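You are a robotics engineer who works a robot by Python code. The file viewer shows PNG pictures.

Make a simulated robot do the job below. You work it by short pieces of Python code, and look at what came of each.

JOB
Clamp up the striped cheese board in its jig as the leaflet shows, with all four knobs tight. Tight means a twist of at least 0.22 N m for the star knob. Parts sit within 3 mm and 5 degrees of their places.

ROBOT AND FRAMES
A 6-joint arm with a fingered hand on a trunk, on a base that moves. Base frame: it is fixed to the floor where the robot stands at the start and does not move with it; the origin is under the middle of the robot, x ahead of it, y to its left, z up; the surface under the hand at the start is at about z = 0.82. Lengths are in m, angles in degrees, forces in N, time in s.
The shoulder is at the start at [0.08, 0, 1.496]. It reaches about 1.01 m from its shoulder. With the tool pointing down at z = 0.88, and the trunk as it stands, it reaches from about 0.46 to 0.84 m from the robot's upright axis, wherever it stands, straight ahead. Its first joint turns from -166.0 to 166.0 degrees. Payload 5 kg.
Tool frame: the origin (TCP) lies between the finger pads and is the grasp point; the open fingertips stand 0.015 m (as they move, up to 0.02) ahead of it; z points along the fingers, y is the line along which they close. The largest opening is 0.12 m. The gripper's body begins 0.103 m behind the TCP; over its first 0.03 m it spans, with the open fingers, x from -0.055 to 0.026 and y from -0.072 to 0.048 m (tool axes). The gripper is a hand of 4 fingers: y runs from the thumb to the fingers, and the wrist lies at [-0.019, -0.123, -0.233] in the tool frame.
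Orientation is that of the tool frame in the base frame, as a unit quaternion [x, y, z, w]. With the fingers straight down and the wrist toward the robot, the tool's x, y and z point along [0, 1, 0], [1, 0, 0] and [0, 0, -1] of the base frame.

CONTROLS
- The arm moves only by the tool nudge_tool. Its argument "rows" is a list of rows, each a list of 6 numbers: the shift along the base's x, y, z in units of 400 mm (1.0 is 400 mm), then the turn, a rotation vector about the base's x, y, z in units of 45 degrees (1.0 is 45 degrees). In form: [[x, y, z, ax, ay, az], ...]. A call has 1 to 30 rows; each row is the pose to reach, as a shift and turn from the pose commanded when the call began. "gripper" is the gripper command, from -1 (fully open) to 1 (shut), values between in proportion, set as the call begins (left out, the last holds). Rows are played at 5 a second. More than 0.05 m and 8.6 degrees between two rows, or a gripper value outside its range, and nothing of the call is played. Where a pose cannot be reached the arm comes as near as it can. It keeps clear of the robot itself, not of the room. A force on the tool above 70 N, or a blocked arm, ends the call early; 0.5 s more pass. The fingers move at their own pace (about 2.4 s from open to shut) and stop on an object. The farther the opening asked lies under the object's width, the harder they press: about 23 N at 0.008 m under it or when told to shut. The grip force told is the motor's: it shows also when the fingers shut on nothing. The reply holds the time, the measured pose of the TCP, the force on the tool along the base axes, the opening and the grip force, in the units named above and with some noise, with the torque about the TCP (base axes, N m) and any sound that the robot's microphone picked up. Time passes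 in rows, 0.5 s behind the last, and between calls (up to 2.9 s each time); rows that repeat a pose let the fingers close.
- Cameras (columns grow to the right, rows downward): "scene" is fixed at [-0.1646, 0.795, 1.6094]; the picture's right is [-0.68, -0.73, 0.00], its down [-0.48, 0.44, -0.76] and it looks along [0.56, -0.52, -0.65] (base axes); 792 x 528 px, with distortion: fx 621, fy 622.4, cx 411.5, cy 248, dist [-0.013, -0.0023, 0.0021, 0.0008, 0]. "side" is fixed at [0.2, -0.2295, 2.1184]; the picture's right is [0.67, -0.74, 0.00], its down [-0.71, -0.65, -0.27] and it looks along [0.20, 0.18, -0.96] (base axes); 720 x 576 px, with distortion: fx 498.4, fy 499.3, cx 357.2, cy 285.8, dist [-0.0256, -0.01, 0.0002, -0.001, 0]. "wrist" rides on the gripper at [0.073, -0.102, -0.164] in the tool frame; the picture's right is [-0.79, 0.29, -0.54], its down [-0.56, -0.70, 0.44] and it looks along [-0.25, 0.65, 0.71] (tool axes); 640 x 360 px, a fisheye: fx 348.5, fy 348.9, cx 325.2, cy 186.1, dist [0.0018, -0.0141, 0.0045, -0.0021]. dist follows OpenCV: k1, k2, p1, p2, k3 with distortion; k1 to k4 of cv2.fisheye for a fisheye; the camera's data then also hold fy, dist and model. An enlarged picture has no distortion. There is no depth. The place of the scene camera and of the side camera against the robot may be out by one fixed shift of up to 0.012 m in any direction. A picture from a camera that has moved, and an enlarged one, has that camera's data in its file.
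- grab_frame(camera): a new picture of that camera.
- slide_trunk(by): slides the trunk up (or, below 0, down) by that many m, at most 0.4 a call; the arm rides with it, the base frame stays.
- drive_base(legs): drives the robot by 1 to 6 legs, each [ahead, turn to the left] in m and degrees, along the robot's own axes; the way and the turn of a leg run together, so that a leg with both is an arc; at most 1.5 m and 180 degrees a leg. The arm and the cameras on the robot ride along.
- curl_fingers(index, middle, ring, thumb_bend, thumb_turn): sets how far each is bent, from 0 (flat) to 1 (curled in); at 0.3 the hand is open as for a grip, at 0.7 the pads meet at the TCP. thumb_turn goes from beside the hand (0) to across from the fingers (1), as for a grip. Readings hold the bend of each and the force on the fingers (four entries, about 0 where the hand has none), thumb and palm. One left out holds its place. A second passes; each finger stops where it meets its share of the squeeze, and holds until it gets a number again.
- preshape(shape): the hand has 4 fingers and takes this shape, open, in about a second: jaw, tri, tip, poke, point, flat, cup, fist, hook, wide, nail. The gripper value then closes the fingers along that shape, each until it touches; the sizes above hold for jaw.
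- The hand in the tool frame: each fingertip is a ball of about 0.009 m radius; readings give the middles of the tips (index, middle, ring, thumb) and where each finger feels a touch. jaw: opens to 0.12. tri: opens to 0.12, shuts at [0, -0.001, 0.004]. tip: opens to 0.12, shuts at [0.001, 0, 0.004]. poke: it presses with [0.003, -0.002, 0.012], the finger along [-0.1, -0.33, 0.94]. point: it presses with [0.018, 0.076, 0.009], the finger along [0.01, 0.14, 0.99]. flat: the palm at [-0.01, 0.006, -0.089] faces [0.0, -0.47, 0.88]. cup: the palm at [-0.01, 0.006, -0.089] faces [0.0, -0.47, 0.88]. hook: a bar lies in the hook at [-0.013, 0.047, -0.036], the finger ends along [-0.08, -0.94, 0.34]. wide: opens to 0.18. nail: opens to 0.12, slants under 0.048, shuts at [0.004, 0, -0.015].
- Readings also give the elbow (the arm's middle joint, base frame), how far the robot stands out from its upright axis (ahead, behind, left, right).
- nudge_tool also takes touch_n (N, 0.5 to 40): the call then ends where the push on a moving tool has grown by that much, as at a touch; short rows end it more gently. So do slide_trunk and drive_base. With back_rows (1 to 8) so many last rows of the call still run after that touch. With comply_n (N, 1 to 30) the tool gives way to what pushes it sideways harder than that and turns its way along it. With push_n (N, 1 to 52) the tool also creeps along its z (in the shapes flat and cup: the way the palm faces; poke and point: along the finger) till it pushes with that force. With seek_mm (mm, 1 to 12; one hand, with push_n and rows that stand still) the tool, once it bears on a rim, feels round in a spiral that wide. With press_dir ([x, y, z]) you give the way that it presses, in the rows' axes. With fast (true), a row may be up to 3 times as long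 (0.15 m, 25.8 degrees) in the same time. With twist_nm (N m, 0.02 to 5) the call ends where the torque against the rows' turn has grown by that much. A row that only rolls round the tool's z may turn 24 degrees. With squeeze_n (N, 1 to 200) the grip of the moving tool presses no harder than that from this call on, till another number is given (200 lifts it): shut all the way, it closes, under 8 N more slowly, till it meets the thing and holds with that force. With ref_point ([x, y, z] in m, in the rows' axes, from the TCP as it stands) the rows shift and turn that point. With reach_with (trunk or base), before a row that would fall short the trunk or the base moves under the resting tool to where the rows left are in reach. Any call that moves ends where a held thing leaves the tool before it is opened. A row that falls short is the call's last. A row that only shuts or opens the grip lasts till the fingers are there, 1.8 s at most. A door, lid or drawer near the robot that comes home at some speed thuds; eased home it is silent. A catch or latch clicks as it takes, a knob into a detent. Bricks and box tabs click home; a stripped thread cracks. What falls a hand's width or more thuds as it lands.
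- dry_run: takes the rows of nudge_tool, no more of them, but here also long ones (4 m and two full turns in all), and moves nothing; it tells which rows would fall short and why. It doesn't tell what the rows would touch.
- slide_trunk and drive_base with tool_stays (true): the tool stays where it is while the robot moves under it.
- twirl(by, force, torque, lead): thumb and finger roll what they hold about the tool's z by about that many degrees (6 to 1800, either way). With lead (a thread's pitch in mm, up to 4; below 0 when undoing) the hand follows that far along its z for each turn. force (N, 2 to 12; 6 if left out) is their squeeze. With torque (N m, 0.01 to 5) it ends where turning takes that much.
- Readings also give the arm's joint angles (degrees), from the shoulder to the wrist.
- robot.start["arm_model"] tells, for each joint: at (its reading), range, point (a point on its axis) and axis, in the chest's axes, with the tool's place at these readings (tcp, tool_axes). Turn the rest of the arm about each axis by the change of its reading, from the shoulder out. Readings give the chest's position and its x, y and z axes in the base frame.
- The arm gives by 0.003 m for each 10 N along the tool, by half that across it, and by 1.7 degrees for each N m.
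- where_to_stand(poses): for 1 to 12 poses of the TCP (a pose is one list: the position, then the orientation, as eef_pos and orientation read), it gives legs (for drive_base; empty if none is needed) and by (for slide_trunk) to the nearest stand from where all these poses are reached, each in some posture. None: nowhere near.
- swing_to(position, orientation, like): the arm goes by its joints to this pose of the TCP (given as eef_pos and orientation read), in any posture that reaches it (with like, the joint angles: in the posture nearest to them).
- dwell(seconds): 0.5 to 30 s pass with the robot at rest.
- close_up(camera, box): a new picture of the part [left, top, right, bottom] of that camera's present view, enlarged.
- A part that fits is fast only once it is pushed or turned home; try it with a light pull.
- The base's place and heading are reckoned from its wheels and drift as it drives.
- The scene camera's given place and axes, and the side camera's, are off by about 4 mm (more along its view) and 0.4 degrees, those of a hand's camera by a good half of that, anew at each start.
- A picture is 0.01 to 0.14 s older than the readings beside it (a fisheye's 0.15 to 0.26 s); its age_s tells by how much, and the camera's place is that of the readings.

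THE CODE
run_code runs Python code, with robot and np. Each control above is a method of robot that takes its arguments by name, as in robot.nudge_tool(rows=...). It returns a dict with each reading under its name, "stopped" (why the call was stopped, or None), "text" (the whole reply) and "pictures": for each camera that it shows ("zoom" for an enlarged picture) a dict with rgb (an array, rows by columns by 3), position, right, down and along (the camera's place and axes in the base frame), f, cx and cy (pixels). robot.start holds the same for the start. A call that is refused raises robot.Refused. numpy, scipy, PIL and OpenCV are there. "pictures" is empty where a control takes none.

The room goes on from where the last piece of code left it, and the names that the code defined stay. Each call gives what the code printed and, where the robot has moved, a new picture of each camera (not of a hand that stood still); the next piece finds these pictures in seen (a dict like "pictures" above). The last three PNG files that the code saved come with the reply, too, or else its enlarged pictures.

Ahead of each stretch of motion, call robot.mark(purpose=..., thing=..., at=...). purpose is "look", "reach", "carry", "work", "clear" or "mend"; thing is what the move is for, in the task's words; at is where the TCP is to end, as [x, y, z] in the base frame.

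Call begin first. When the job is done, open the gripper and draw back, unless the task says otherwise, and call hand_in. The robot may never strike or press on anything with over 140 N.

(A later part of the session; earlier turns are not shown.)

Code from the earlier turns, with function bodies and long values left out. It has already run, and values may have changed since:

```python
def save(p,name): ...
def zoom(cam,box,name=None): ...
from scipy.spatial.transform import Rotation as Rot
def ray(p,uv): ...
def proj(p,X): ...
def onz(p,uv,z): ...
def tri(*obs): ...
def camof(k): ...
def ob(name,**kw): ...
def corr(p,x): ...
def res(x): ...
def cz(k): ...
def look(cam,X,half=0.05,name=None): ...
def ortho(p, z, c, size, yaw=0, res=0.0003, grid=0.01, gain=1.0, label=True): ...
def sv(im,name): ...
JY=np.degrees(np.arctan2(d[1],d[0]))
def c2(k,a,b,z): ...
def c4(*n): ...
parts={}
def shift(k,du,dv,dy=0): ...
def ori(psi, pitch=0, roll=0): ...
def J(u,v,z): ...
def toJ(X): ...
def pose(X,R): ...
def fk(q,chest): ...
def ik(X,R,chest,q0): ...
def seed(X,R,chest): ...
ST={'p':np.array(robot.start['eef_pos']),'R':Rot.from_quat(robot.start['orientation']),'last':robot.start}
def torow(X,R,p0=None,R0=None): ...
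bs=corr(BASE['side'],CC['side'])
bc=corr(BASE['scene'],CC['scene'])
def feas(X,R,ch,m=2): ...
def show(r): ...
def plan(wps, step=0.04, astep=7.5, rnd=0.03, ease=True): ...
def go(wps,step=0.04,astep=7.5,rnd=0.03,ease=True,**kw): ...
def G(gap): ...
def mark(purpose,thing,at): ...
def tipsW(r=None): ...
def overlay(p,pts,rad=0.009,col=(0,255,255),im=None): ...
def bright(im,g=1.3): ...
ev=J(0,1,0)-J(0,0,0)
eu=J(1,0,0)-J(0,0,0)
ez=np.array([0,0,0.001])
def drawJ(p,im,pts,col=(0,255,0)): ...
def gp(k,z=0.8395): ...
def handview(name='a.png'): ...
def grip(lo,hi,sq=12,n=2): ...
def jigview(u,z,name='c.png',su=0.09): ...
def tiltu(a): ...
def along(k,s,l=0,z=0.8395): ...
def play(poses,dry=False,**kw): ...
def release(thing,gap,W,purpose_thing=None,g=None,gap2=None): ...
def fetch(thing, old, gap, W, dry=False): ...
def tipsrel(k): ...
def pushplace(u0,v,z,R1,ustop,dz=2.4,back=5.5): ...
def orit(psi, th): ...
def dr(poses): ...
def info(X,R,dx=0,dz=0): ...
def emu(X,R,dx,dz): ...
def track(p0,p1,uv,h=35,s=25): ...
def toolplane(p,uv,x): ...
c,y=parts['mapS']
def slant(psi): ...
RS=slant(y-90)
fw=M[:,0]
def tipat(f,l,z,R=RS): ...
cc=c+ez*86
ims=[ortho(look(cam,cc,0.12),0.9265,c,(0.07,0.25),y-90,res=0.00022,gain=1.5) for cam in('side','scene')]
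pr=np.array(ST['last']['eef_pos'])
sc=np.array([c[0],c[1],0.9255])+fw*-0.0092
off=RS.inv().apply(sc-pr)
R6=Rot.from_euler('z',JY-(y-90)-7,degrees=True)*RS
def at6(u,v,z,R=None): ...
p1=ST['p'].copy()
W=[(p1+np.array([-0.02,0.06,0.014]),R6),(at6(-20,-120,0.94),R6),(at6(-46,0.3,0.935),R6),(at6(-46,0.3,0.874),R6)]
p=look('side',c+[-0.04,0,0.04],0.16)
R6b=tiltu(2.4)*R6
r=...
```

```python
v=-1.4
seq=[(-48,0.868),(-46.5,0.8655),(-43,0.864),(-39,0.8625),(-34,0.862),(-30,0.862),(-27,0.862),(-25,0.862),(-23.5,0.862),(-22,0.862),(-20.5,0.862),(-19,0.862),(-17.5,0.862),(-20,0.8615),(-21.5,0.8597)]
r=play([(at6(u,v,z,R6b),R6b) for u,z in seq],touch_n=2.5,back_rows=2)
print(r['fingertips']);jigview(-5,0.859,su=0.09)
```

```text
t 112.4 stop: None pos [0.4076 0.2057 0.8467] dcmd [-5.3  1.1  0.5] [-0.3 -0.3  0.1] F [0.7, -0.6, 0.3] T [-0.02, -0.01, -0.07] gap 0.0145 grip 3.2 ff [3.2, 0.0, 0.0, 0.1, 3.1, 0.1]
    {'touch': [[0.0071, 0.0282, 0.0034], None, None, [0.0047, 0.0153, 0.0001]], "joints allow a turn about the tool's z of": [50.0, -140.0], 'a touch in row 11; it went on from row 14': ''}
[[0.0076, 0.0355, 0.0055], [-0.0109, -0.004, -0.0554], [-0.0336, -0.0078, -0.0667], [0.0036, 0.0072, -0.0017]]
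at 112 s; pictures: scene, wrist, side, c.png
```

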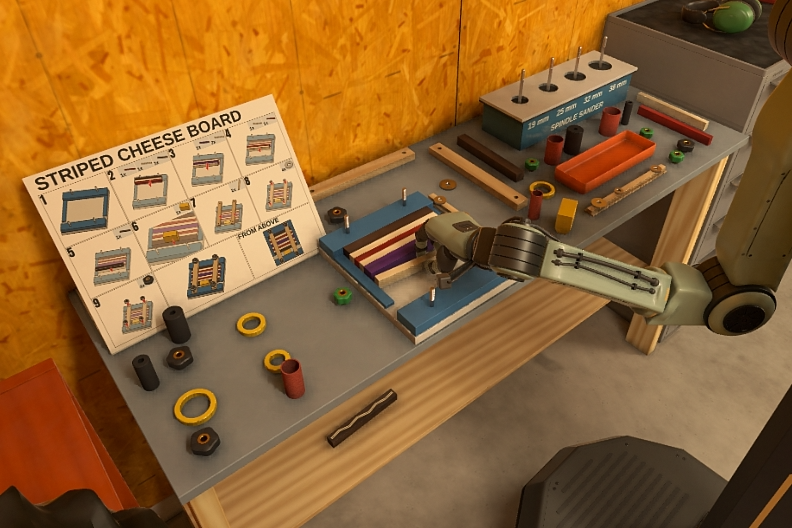

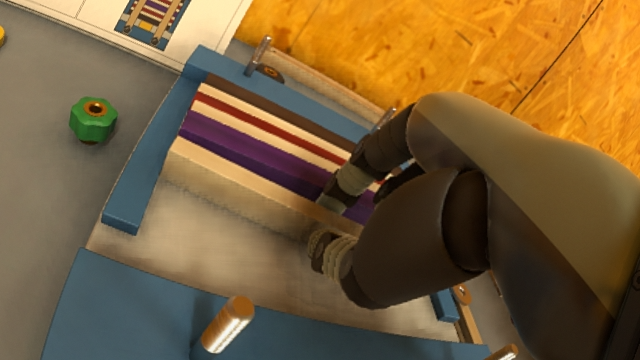

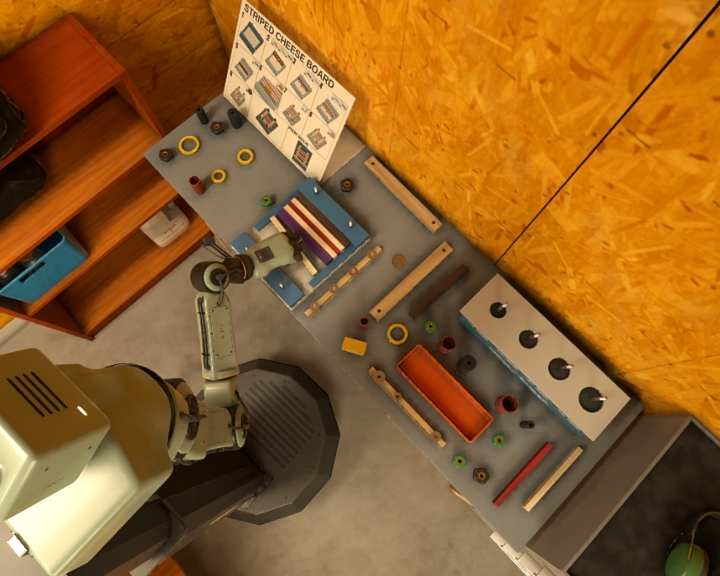

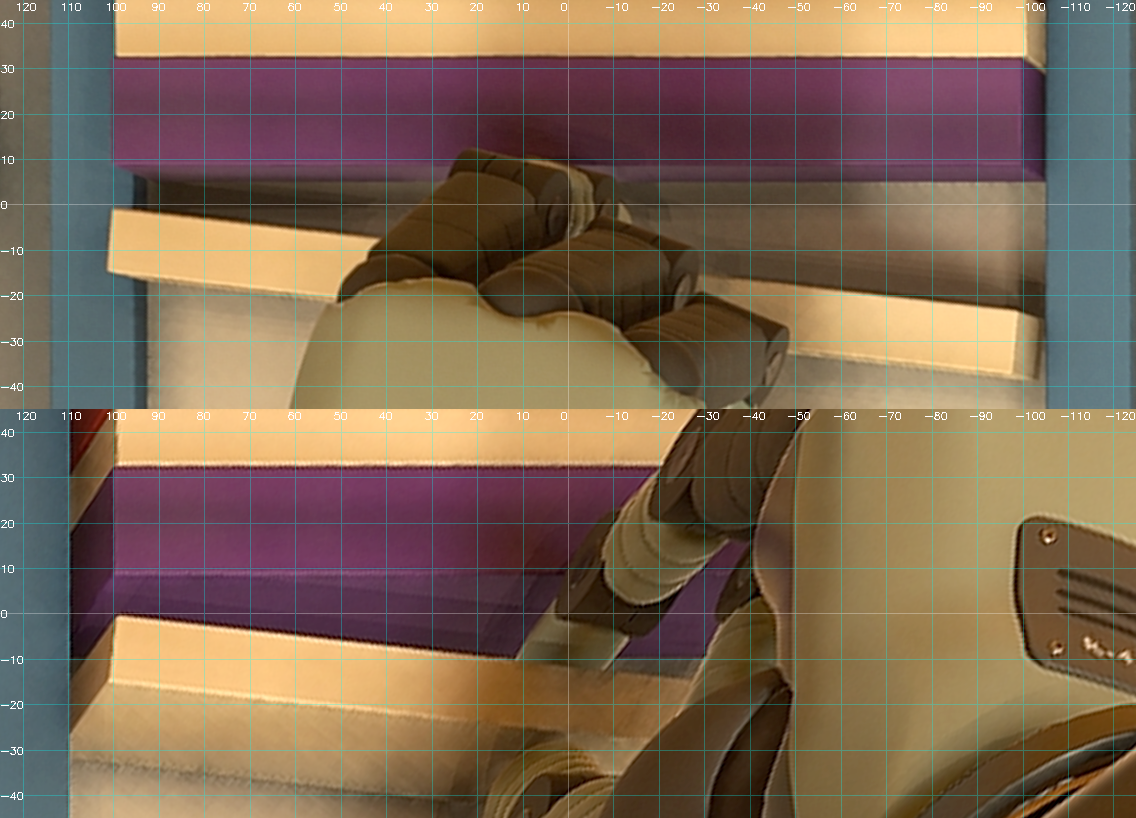

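```python
pc0=ST['p']+ST['R'].apply(off)
P=[]
for f in(0.5,1):
    Rr=Rot.from_euler('z',6*f,degrees=True)*R6b;P.append((pc0-ez*1.3*f-eu*0.5*f-Rr.apply(off),Rr))
r=play(P)
mark('clear','third light strip',ST['p']+ez*40)
r=robot.curl_fingers(index=0.49,thumb_bend=0.765);show(r);print(r['fingertips'])
jigview(-5,0.859,su=0.09)
```

```text
t 113.2 stop: None pos [0.4076 0.2043 0.8455] dcmd [0.6 0.5 0.1] [-0.1  0.1 -0.2] F [-0.1, -0.2, 2.9] T [-0.01, -0.03, 0.0] gap 0.0145 grip 3.6 ff [3.5, 0.0, 0.1, 0.0, 3.3, 0.1]
    {'touch': [[0.0069, 0.0293, 0.0029], None, None, [0.0046, 0.0164, -0.0006]], "joints allow a turn about the tool's z of": [60.0, -140.0]}
t 114.5 stop: None pos [0.4072 0.2047 0.8458] dcmd [0.2 0.9 0.4] [-0.   0.1 -0.2] F [-0.8, 1.3, 3.6] T [0.04, -0.03, 0.03] gap 0.0179 grip 1.9 ff [0.1, 0.0, 0.0, 0.0, 3.3, 0.0]
    {'mean force': [-0.42, 0.32, 2.56], 'touch': [None, None, None, [0.0062, 0.0075, 0.0095]]}
[[0.0069, 0.0387, 0.0058], [-0.0109, -0.004, -0.0554], [-0.0336, -0.0078, -0.0667], [0.0018, 0.0077, -0.0024]]
at 114 s; pictures: scene, wrist, side, c.png
```

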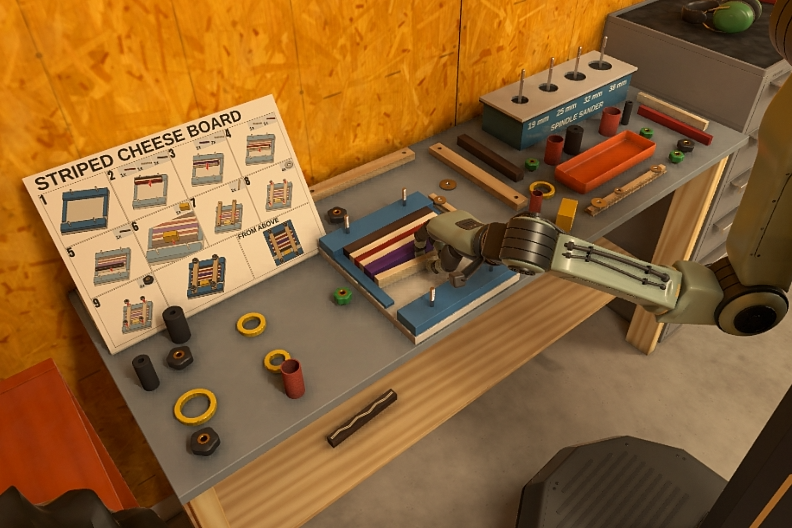

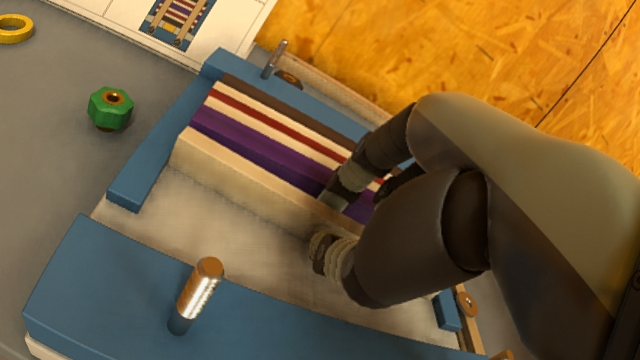

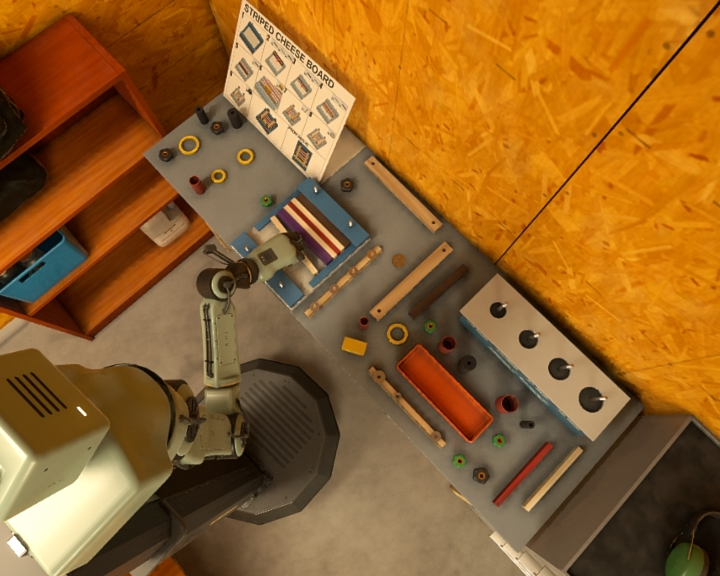

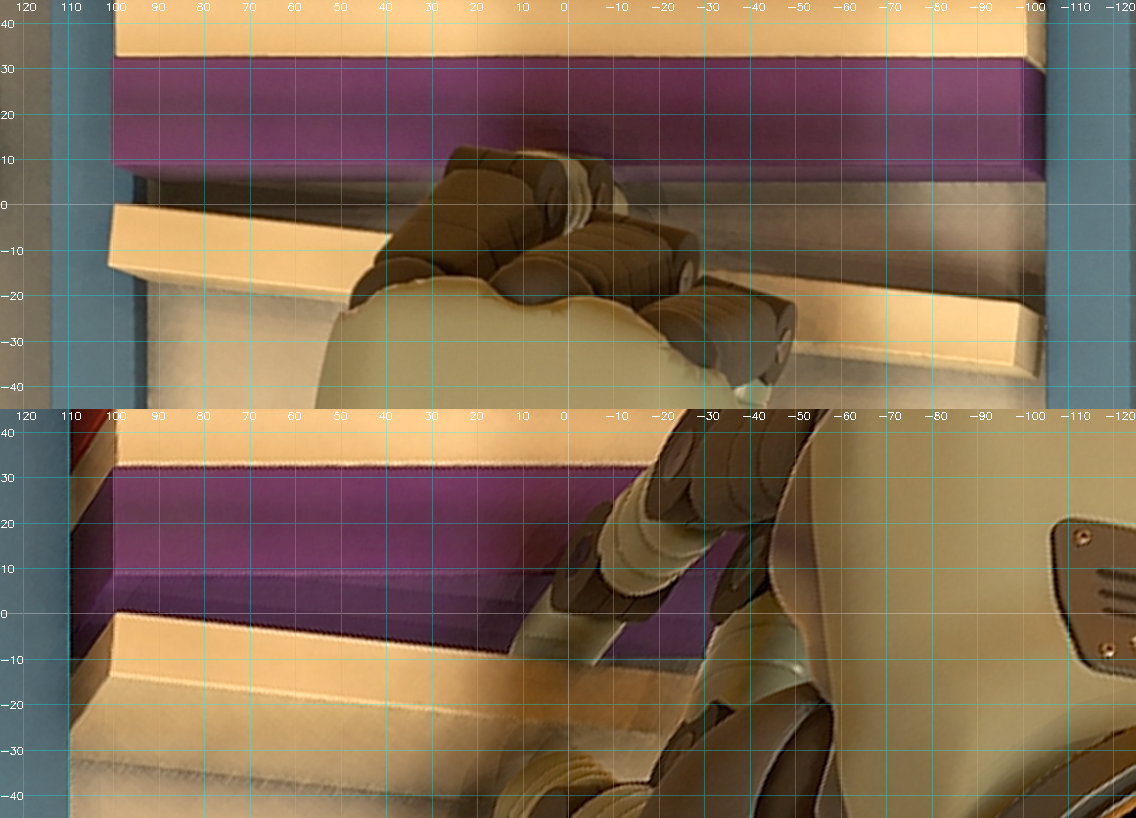

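```python
p1=ST['p'].copy();R=ST['R']
r=play([(p1+ez*k,R) for k in(3,12,30,48)])
g=along('redR',0,0,0.8395);y=parts['redR'][1]
W=[(J(-30,-40,0.935),ori(-15)),([0.44,-0.25,0.945],ori(-55)),([g[0],g[1]+0.05,0.93],ori(y-88)),([g[0],g[1],0.895],ori(y-94)),(g,None)]
go(W,dry=True)
print([info(w[0],w[1] or ori(y-94),-0.08,-0.145)[3] for w in W])
```

```text
t 115.8 stop: None pos [0.4076 0.2035 0.892 ] dcmd [ 0.6 -0.3 -1.4] [-0.   0.1 -0.2] F [-0.3, -0.5, 0.6] T [0.02, 0.02, -0.03] gap 0.0232 grip 0.2 ff [0.1, 0.0, 0.0, 0.1, 0.0, 0.1]
    {"joints allow a turn about the tool's z of": [50.0, -130.0]}
25 every row is in reach

[array([0.0709, 0.0424, 0.9489]), array([ 0.1134, -0.0515,  0.9599]), array([ 0.1665, -0.1962,  1.0315]), array([ 0.1766, -0.2237,  1.0561]), array([ 0.1723, -0.2183,  1.0495])]
at 116 s; pictures: scene, wrist, side
```

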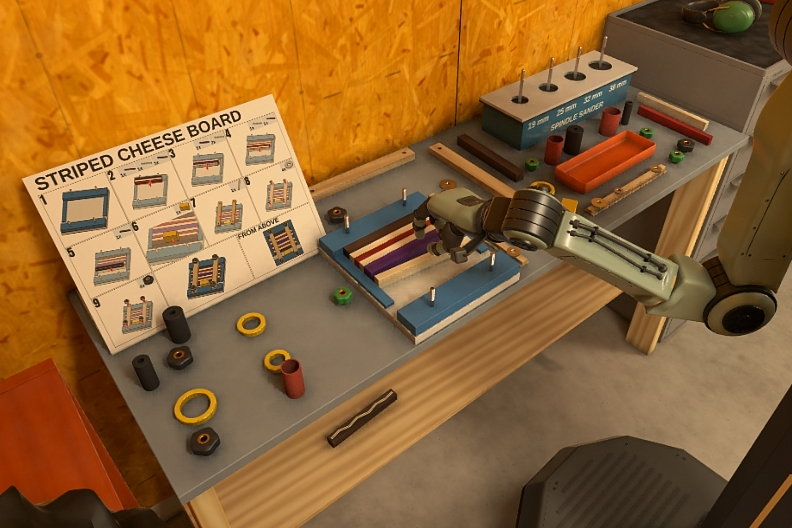

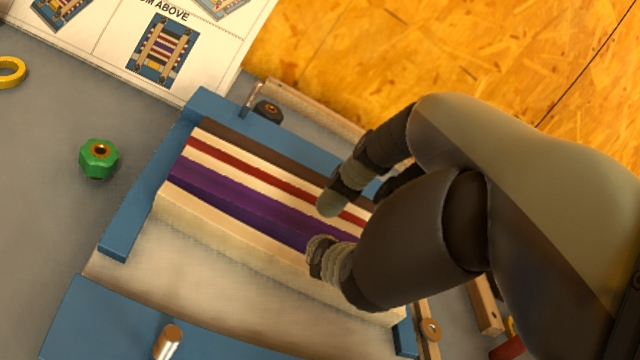

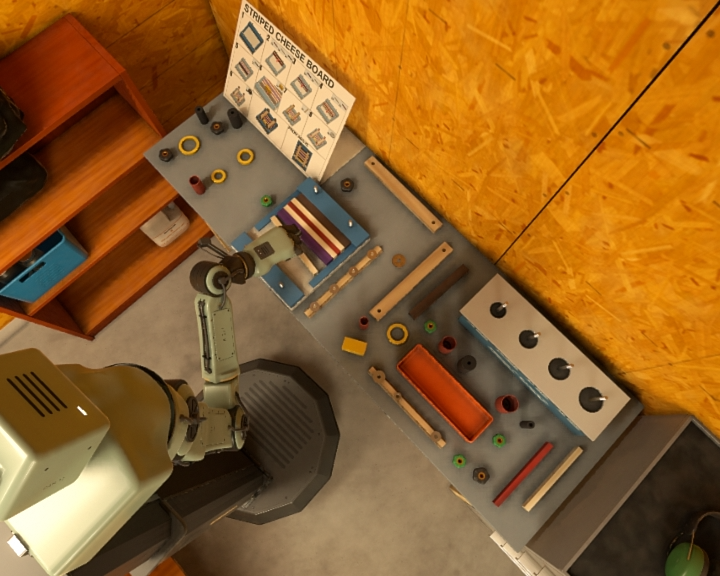

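```python
mark('reach','second red strip',g)
r=go(W,gripper=G(0.026))
print(r['fingertips'],tipsrel('redR'));handview();jigview(-5,0.859,su=0.09)
```

```text
t 121.3 stop: None pos [ 0.3868 -0.6115  0.8381] dcmd [ 1.  -0.9 -1.4] [-0.1  0.2 -0.3] F [-0.7, 0.1, 0.5] T [0.02, 0.0, -0.01] gap 0.0251 grip 0.0 ff [0.0, 0.0, 0.0, 0.1, 0.1, 0.1]
    {"joints allow a turn about the tool's z of": [40.0, -100.0]}
[[0.001, 0.0208, 0.0053], [-0.0109, -0.004, -0.0554], [-0.0326, -0.0073, -0.065], [0.0004, -0.0228, 0.0038]] [[  0.5133 -21.6316   0.8328]
 [  3.2086  21.8924   0.8342]]
at 121 s; pictures: scene, wrist, side, a.png, c.png
```

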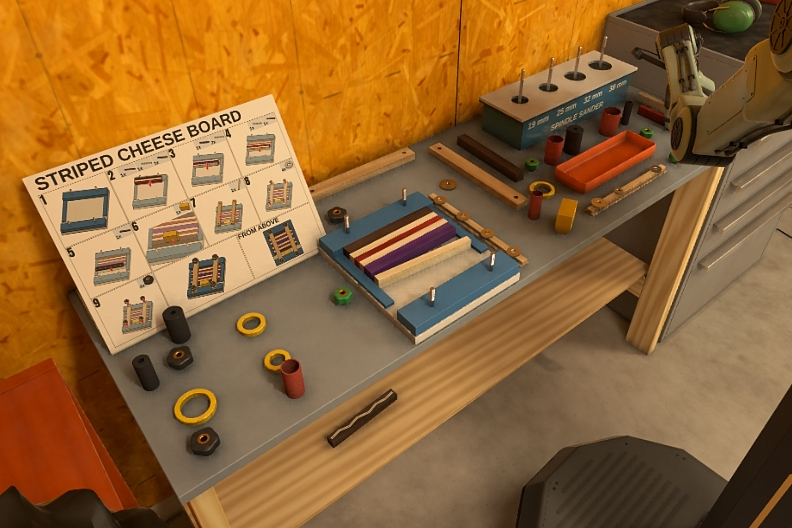

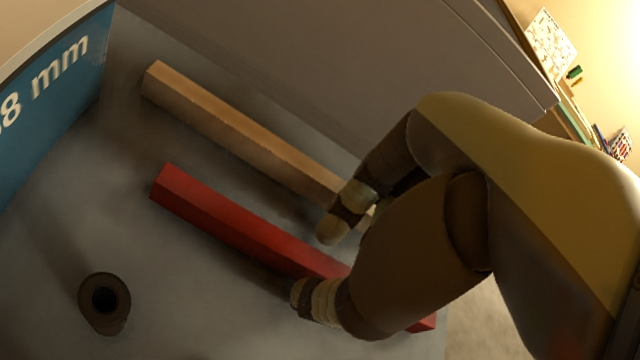

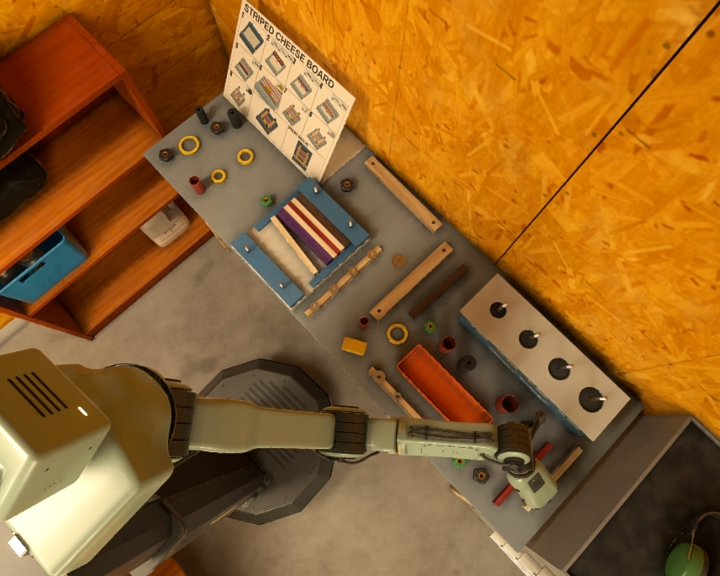

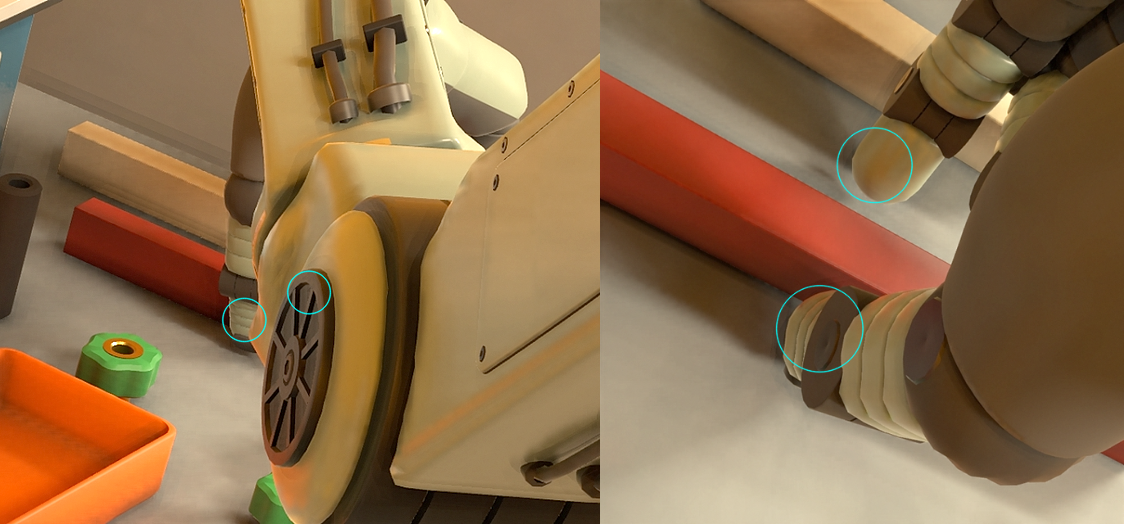

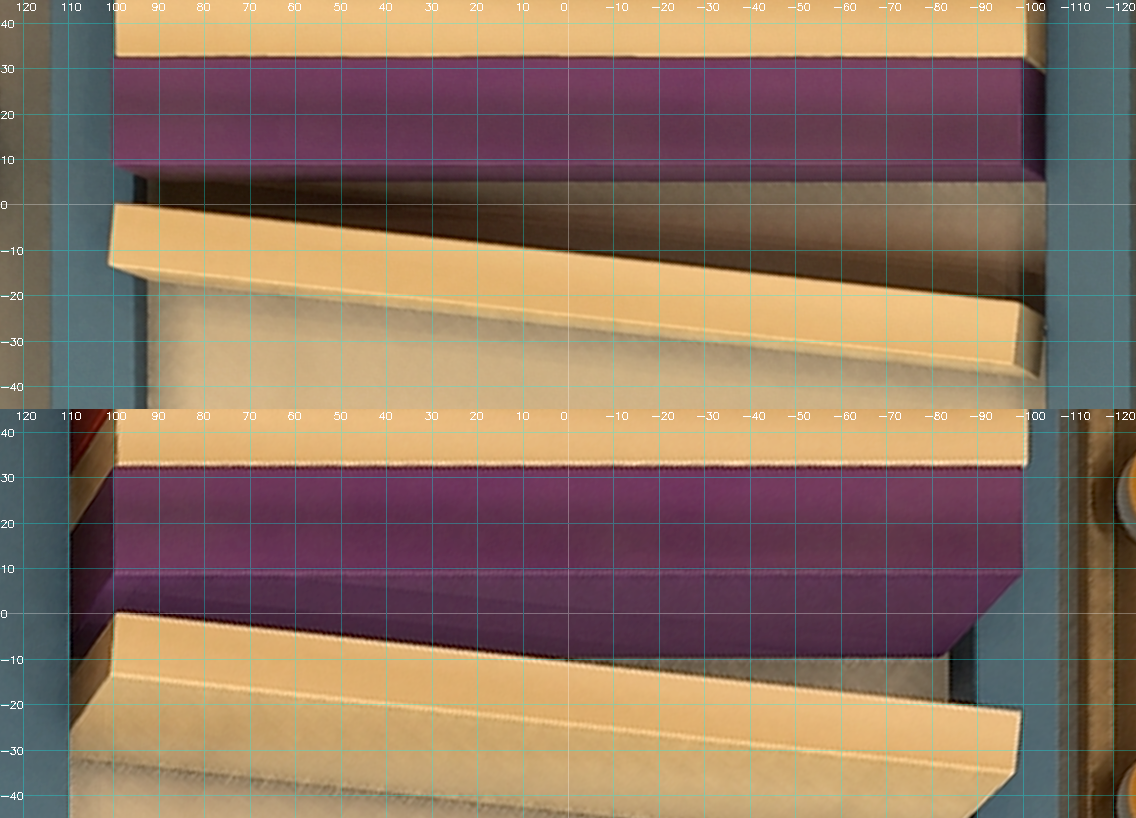

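```python
p1=ST['p']+np.array([-0.0008,0,0.0012])
r=play([(p1,ST['R'])]*3,gripper=1,squeeze_n=10)
print(r['fingertips'])
if 0.004<r['finger_gap']<0.017:
    mark('carry','second red strip',J(-38,0,0.858))
    W=[(p1+ez*85,None),([0.39,-0.3,0.935],ori(-55)),(J(-58,-60,0.935),ori(JY-8)),(J(-58,0,0.925),ori(JY-4)),(J(-58,0,0.870),None)]
    go(W,dry=True)
    r=go(W)
    print(r['fingertips'],toJ(r['eef_pos']))
    jigview(-58,0.872,su=0.06)
```

```text
t 122.3 stop: None pos [ 0.3844 -0.6104  0.8399] dcmd [-0.6  0.2 -0.8] [-0.2  0.1  0. ] F [-0.8, 0.5, 0.2] T [-0.02, 0.0, -0.02] gap 0.0072 grip 10.0 ff [3.7, 0.1, 0.0, 0.0, 3.8, 0.2]
    {'mean force': [-0.08, -0.1, 0.22], 'touch': [[0.0003, 0.0075, 0.0046], None, None, [0.0013, -0.0062, 0.004]], "joints allow a turn about the tool's z of": [40.0, -100.0]}
[[0.0018, 0.0139, 0.0065], [-0.0105, -0.004, -0.0563], [-0.0336, -0.0077, -0.0664], [0.0004, -0.0155, 0.004]]
25 every row is in reach

t 127.8 stop: None pos [0.3979 0.2066 0.8672] dcmd [ 2.8  0.3 -2.8] [-0.2 -0.1  0. ] F [0.1, -1.1, -0.9] T [0.01, -0.01, -0.03] gap 0.009 grip 10.1 ff [9.2, 0.1, 0.0, 0.1, 9.0, 0.1]
    {'touch': [[0.0009, 0.0077, 0.0052], None, None, [0.0015, -0.006, 0.0046]], "joints allow a turn about the tool's z of": [30.0, -110.0]}
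[[0.0023, 0.0137, 0.0045], [-0.0111, -0.003, -0.0687], [-0.0328, -0.0052, -0.0769], [0.0002, -0.0138, 0.0032]] [-55.2542   0.5305]
at 128 s; pictures: scene, wrist, side, c.png
```

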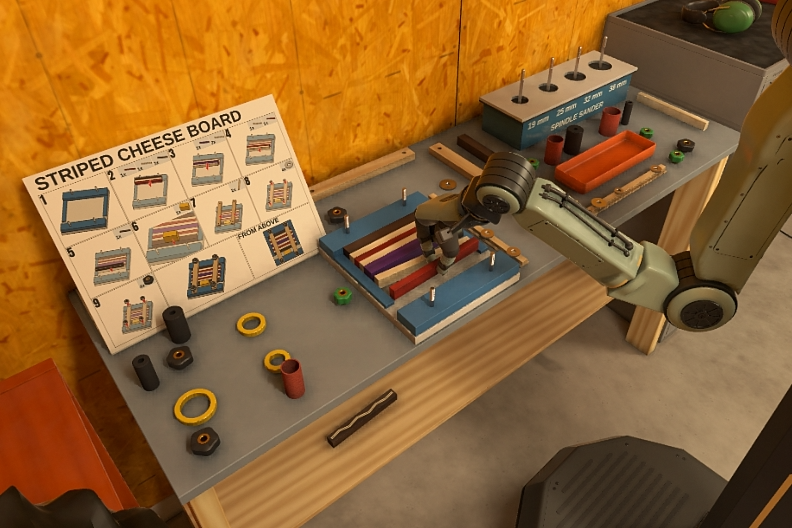

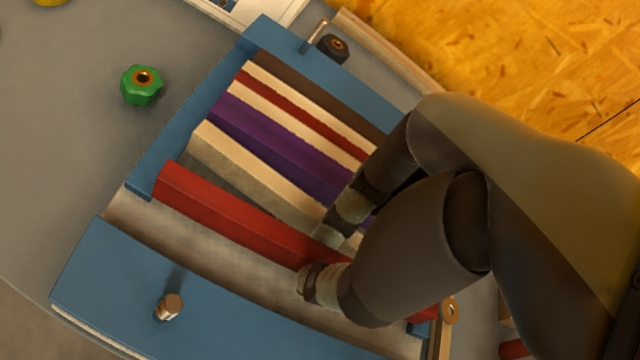

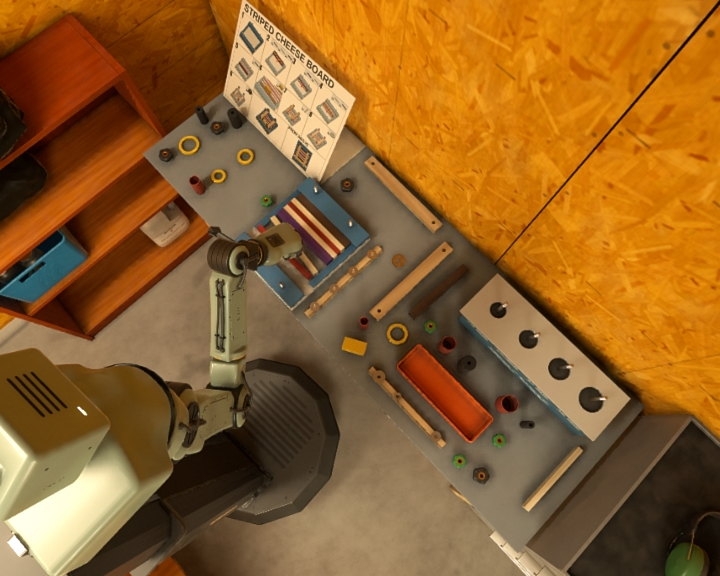

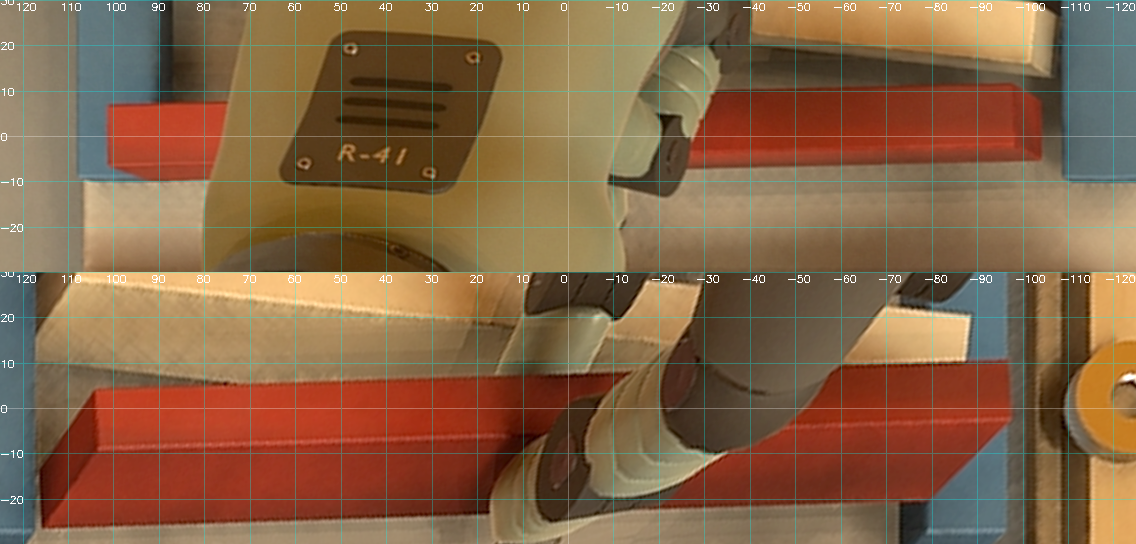

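```python
r=pushplace(-59,-1.7,0.860,ST['R'],-35.5,dz=2.7,back=4.5)
print(r['fingertips']);jigview(-25,0.859,su=0.09)
```

```text
t 131.3 stop: None pos [0.4113 0.2038 0.8568] dcmd [-3.6  0.7 -0.5] [-0.  -0.3 -0.1] F [0.3, -0.8, 1.3] T [-0.03, -0.03, -0.01] gap 0.0091 grip 9.7 ff [10.2, 0.0, 0.0, 0.1, 9.5, 0.0]
    {'touch': [[0.0017, 0.0078, 0.0048], None, None, [0.0016, -0.0057, 0.003]], "joints allow a turn about the tool's z of": [40.0, -110.0], 'a touch in row 11; it went on from row 13': ''}
[-41.6875  -1.2985]
[[0.0019, 0.0131, 0.0044], [-0.0111, -0.003, -0.0687], [-0.0328, -0.0052, -0.0769], [0.0013, -0.014, 0.0033]]
at 131 s; pictures: scene, wrist, side, c.png
```

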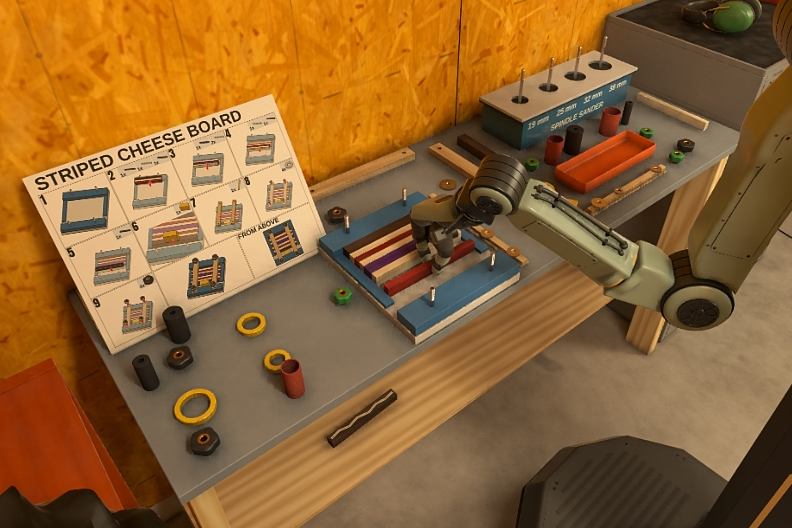

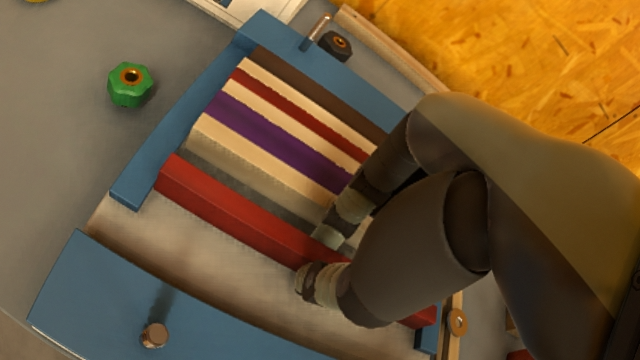

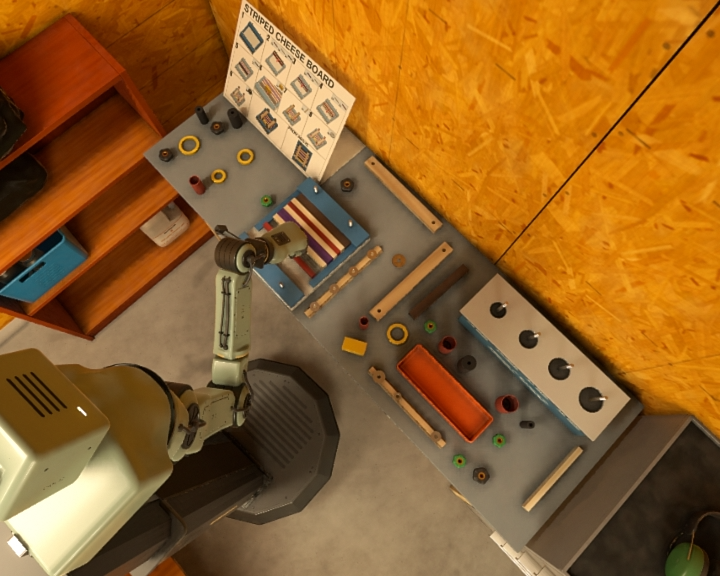

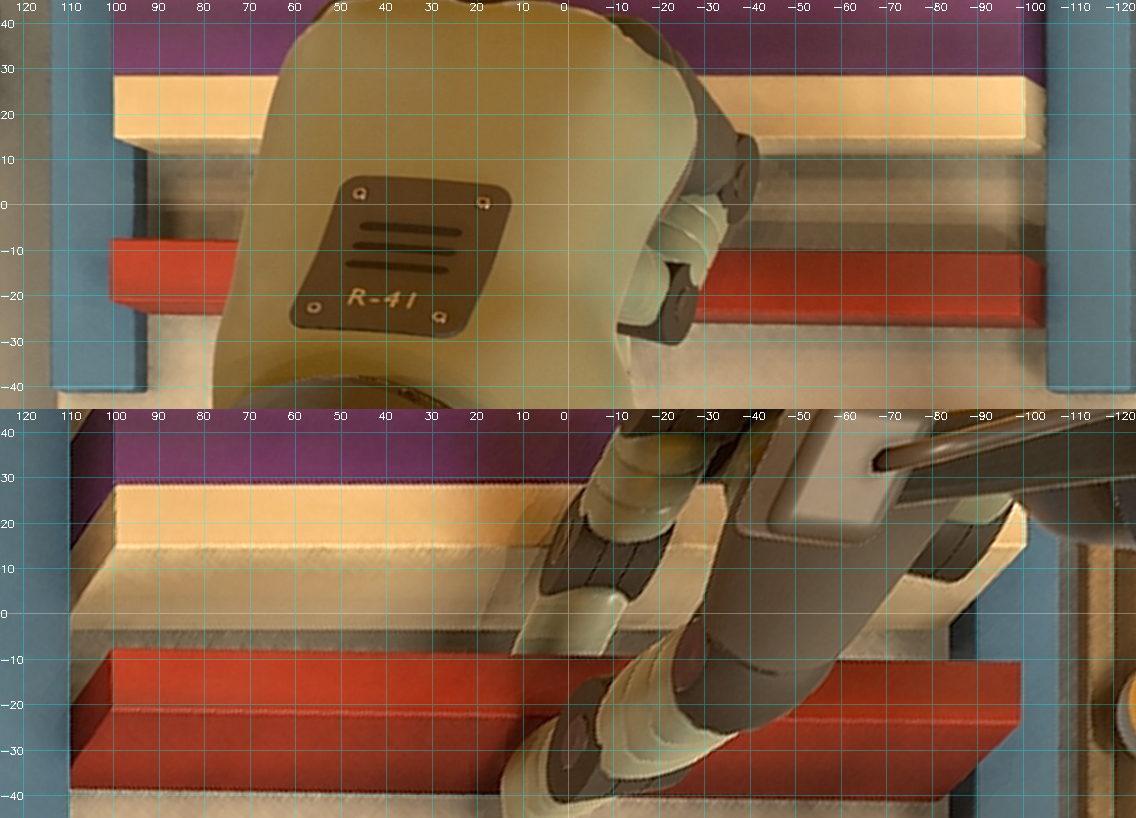

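```python
c,y=parts['mapR'];a=np.radians(y);M=np.array([[np.cos(a),-np.sin(a)],[np.sin(a),np.cos(a)],[0,0]])
X,e=tri((bs,(692,415)),(bc,(606,14)));print(X,e,(X-c)@M*1000)
p=look('side',c+[0,-0.03,0],0.16);sv(ortho(p,0.8405,c,(0.26,0.3),y,res=0.0004,gain=1.5),'a.png')
g=along('mapR',0,0,0.8405);p1=ST['p'].copy()
W=[(p1+ez*75,None),([0.43,-0.25,0.94],ori(-55)),([g[0],g[1]+0.06,0.92],ori(y-88)),([g[0],g[1],0.885],ori(y-94)),(g,None)]
fetch('x','x',0.02,W,dry=True)
```

```text
[ 0.7237 -0.7822  0.9698] [0.0024, 0.0024] [305.3199 -86.6722]
28 every row is in reach
at 131 s; pictures: scene, wrist, side, a.png
```

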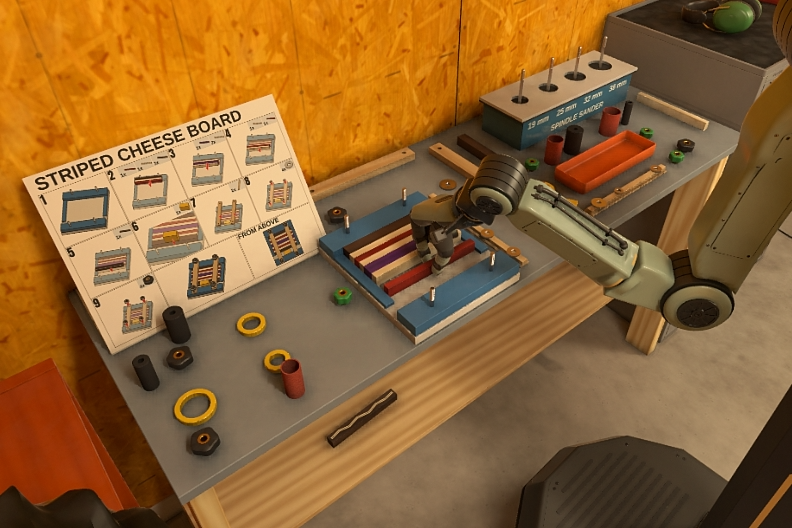

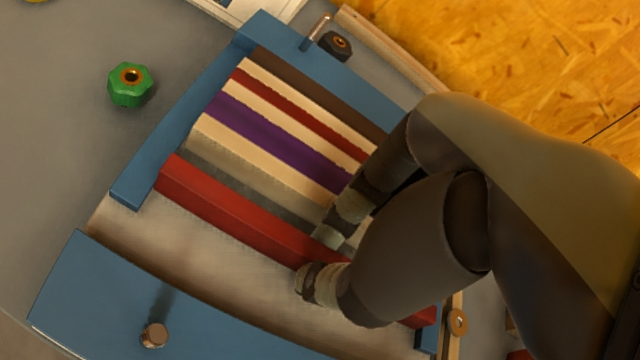

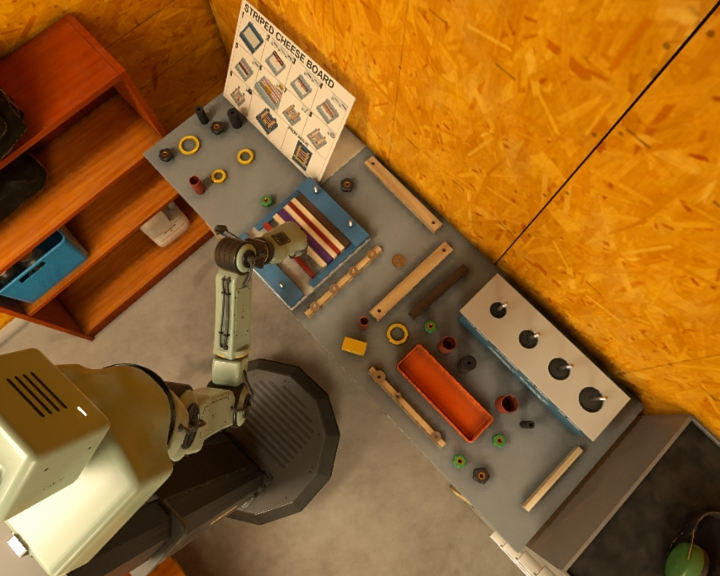

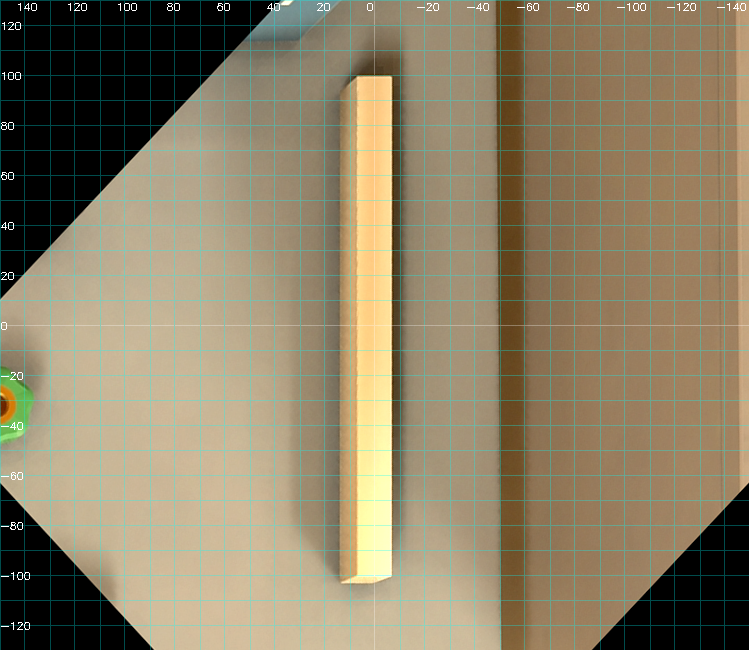

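```python
p1=ST['p'].copy();R=ST['R']
mark('clear','second red strip',p1+ez*35)
r=play([(p1,R),(p1+ez*1,R),(p1+ez*10,R),(p1+ez*35,R)],gripper=G(0.019))
p1=ST['p'].copy();W[0]=(p1+ez*42-ev*20,ori(-12))
mark('reach','fourth light strip',g)
r=go(W,gripper=G(0.026))
print(r['fingertips'],tipsrel('mapR'));handview();jigview(-40,0.859,su=0.13)
```

```text
t 133.4 stop: None pos [0.4124 0.2024 0.8908] dcmd [ 1.1 -1.4 -1. ] [-0.  -0.3 -0.1] F [0.7, 0.0, 0.2] T [0.03, -0.02, 0.0] gap 0.0187 grip 0.0 ff [0.1, 0.0, 0.0, 0.0, 0.0, 0.0]
    {"joints allow a turn about the tool's z of": [30.0, -100.0]}
t 139.2 stop: None pos [ 0.4252 -0.6719  0.8389] dcmd [-1.1 -0.7 -1.6] [-0.1  0.1  0. ] F [-0.9, 0.5, 1.0] T [-0.02, -0.03, -0.01] gap 0.0255 grip 0.0 ff [0.1, 0.0, 0.0, 0.0, 0.1, 0.0]
    {"joints allow a turn about the tool's z of": [0.0, -60.0]}
[[0.0005, 0.0216, 0.0052], [-0.0124, -0.0044, -0.0566], [-0.0334, -0.0082, -0.0647], [0.0004, -0.0236, 0.0032]] [[ -2.1019 -22.3734   0.8337]
 [  0.9444  22.7282   0.8356]]
at 139 s; pictures: scene, wrist, side, a.png, c.png
```

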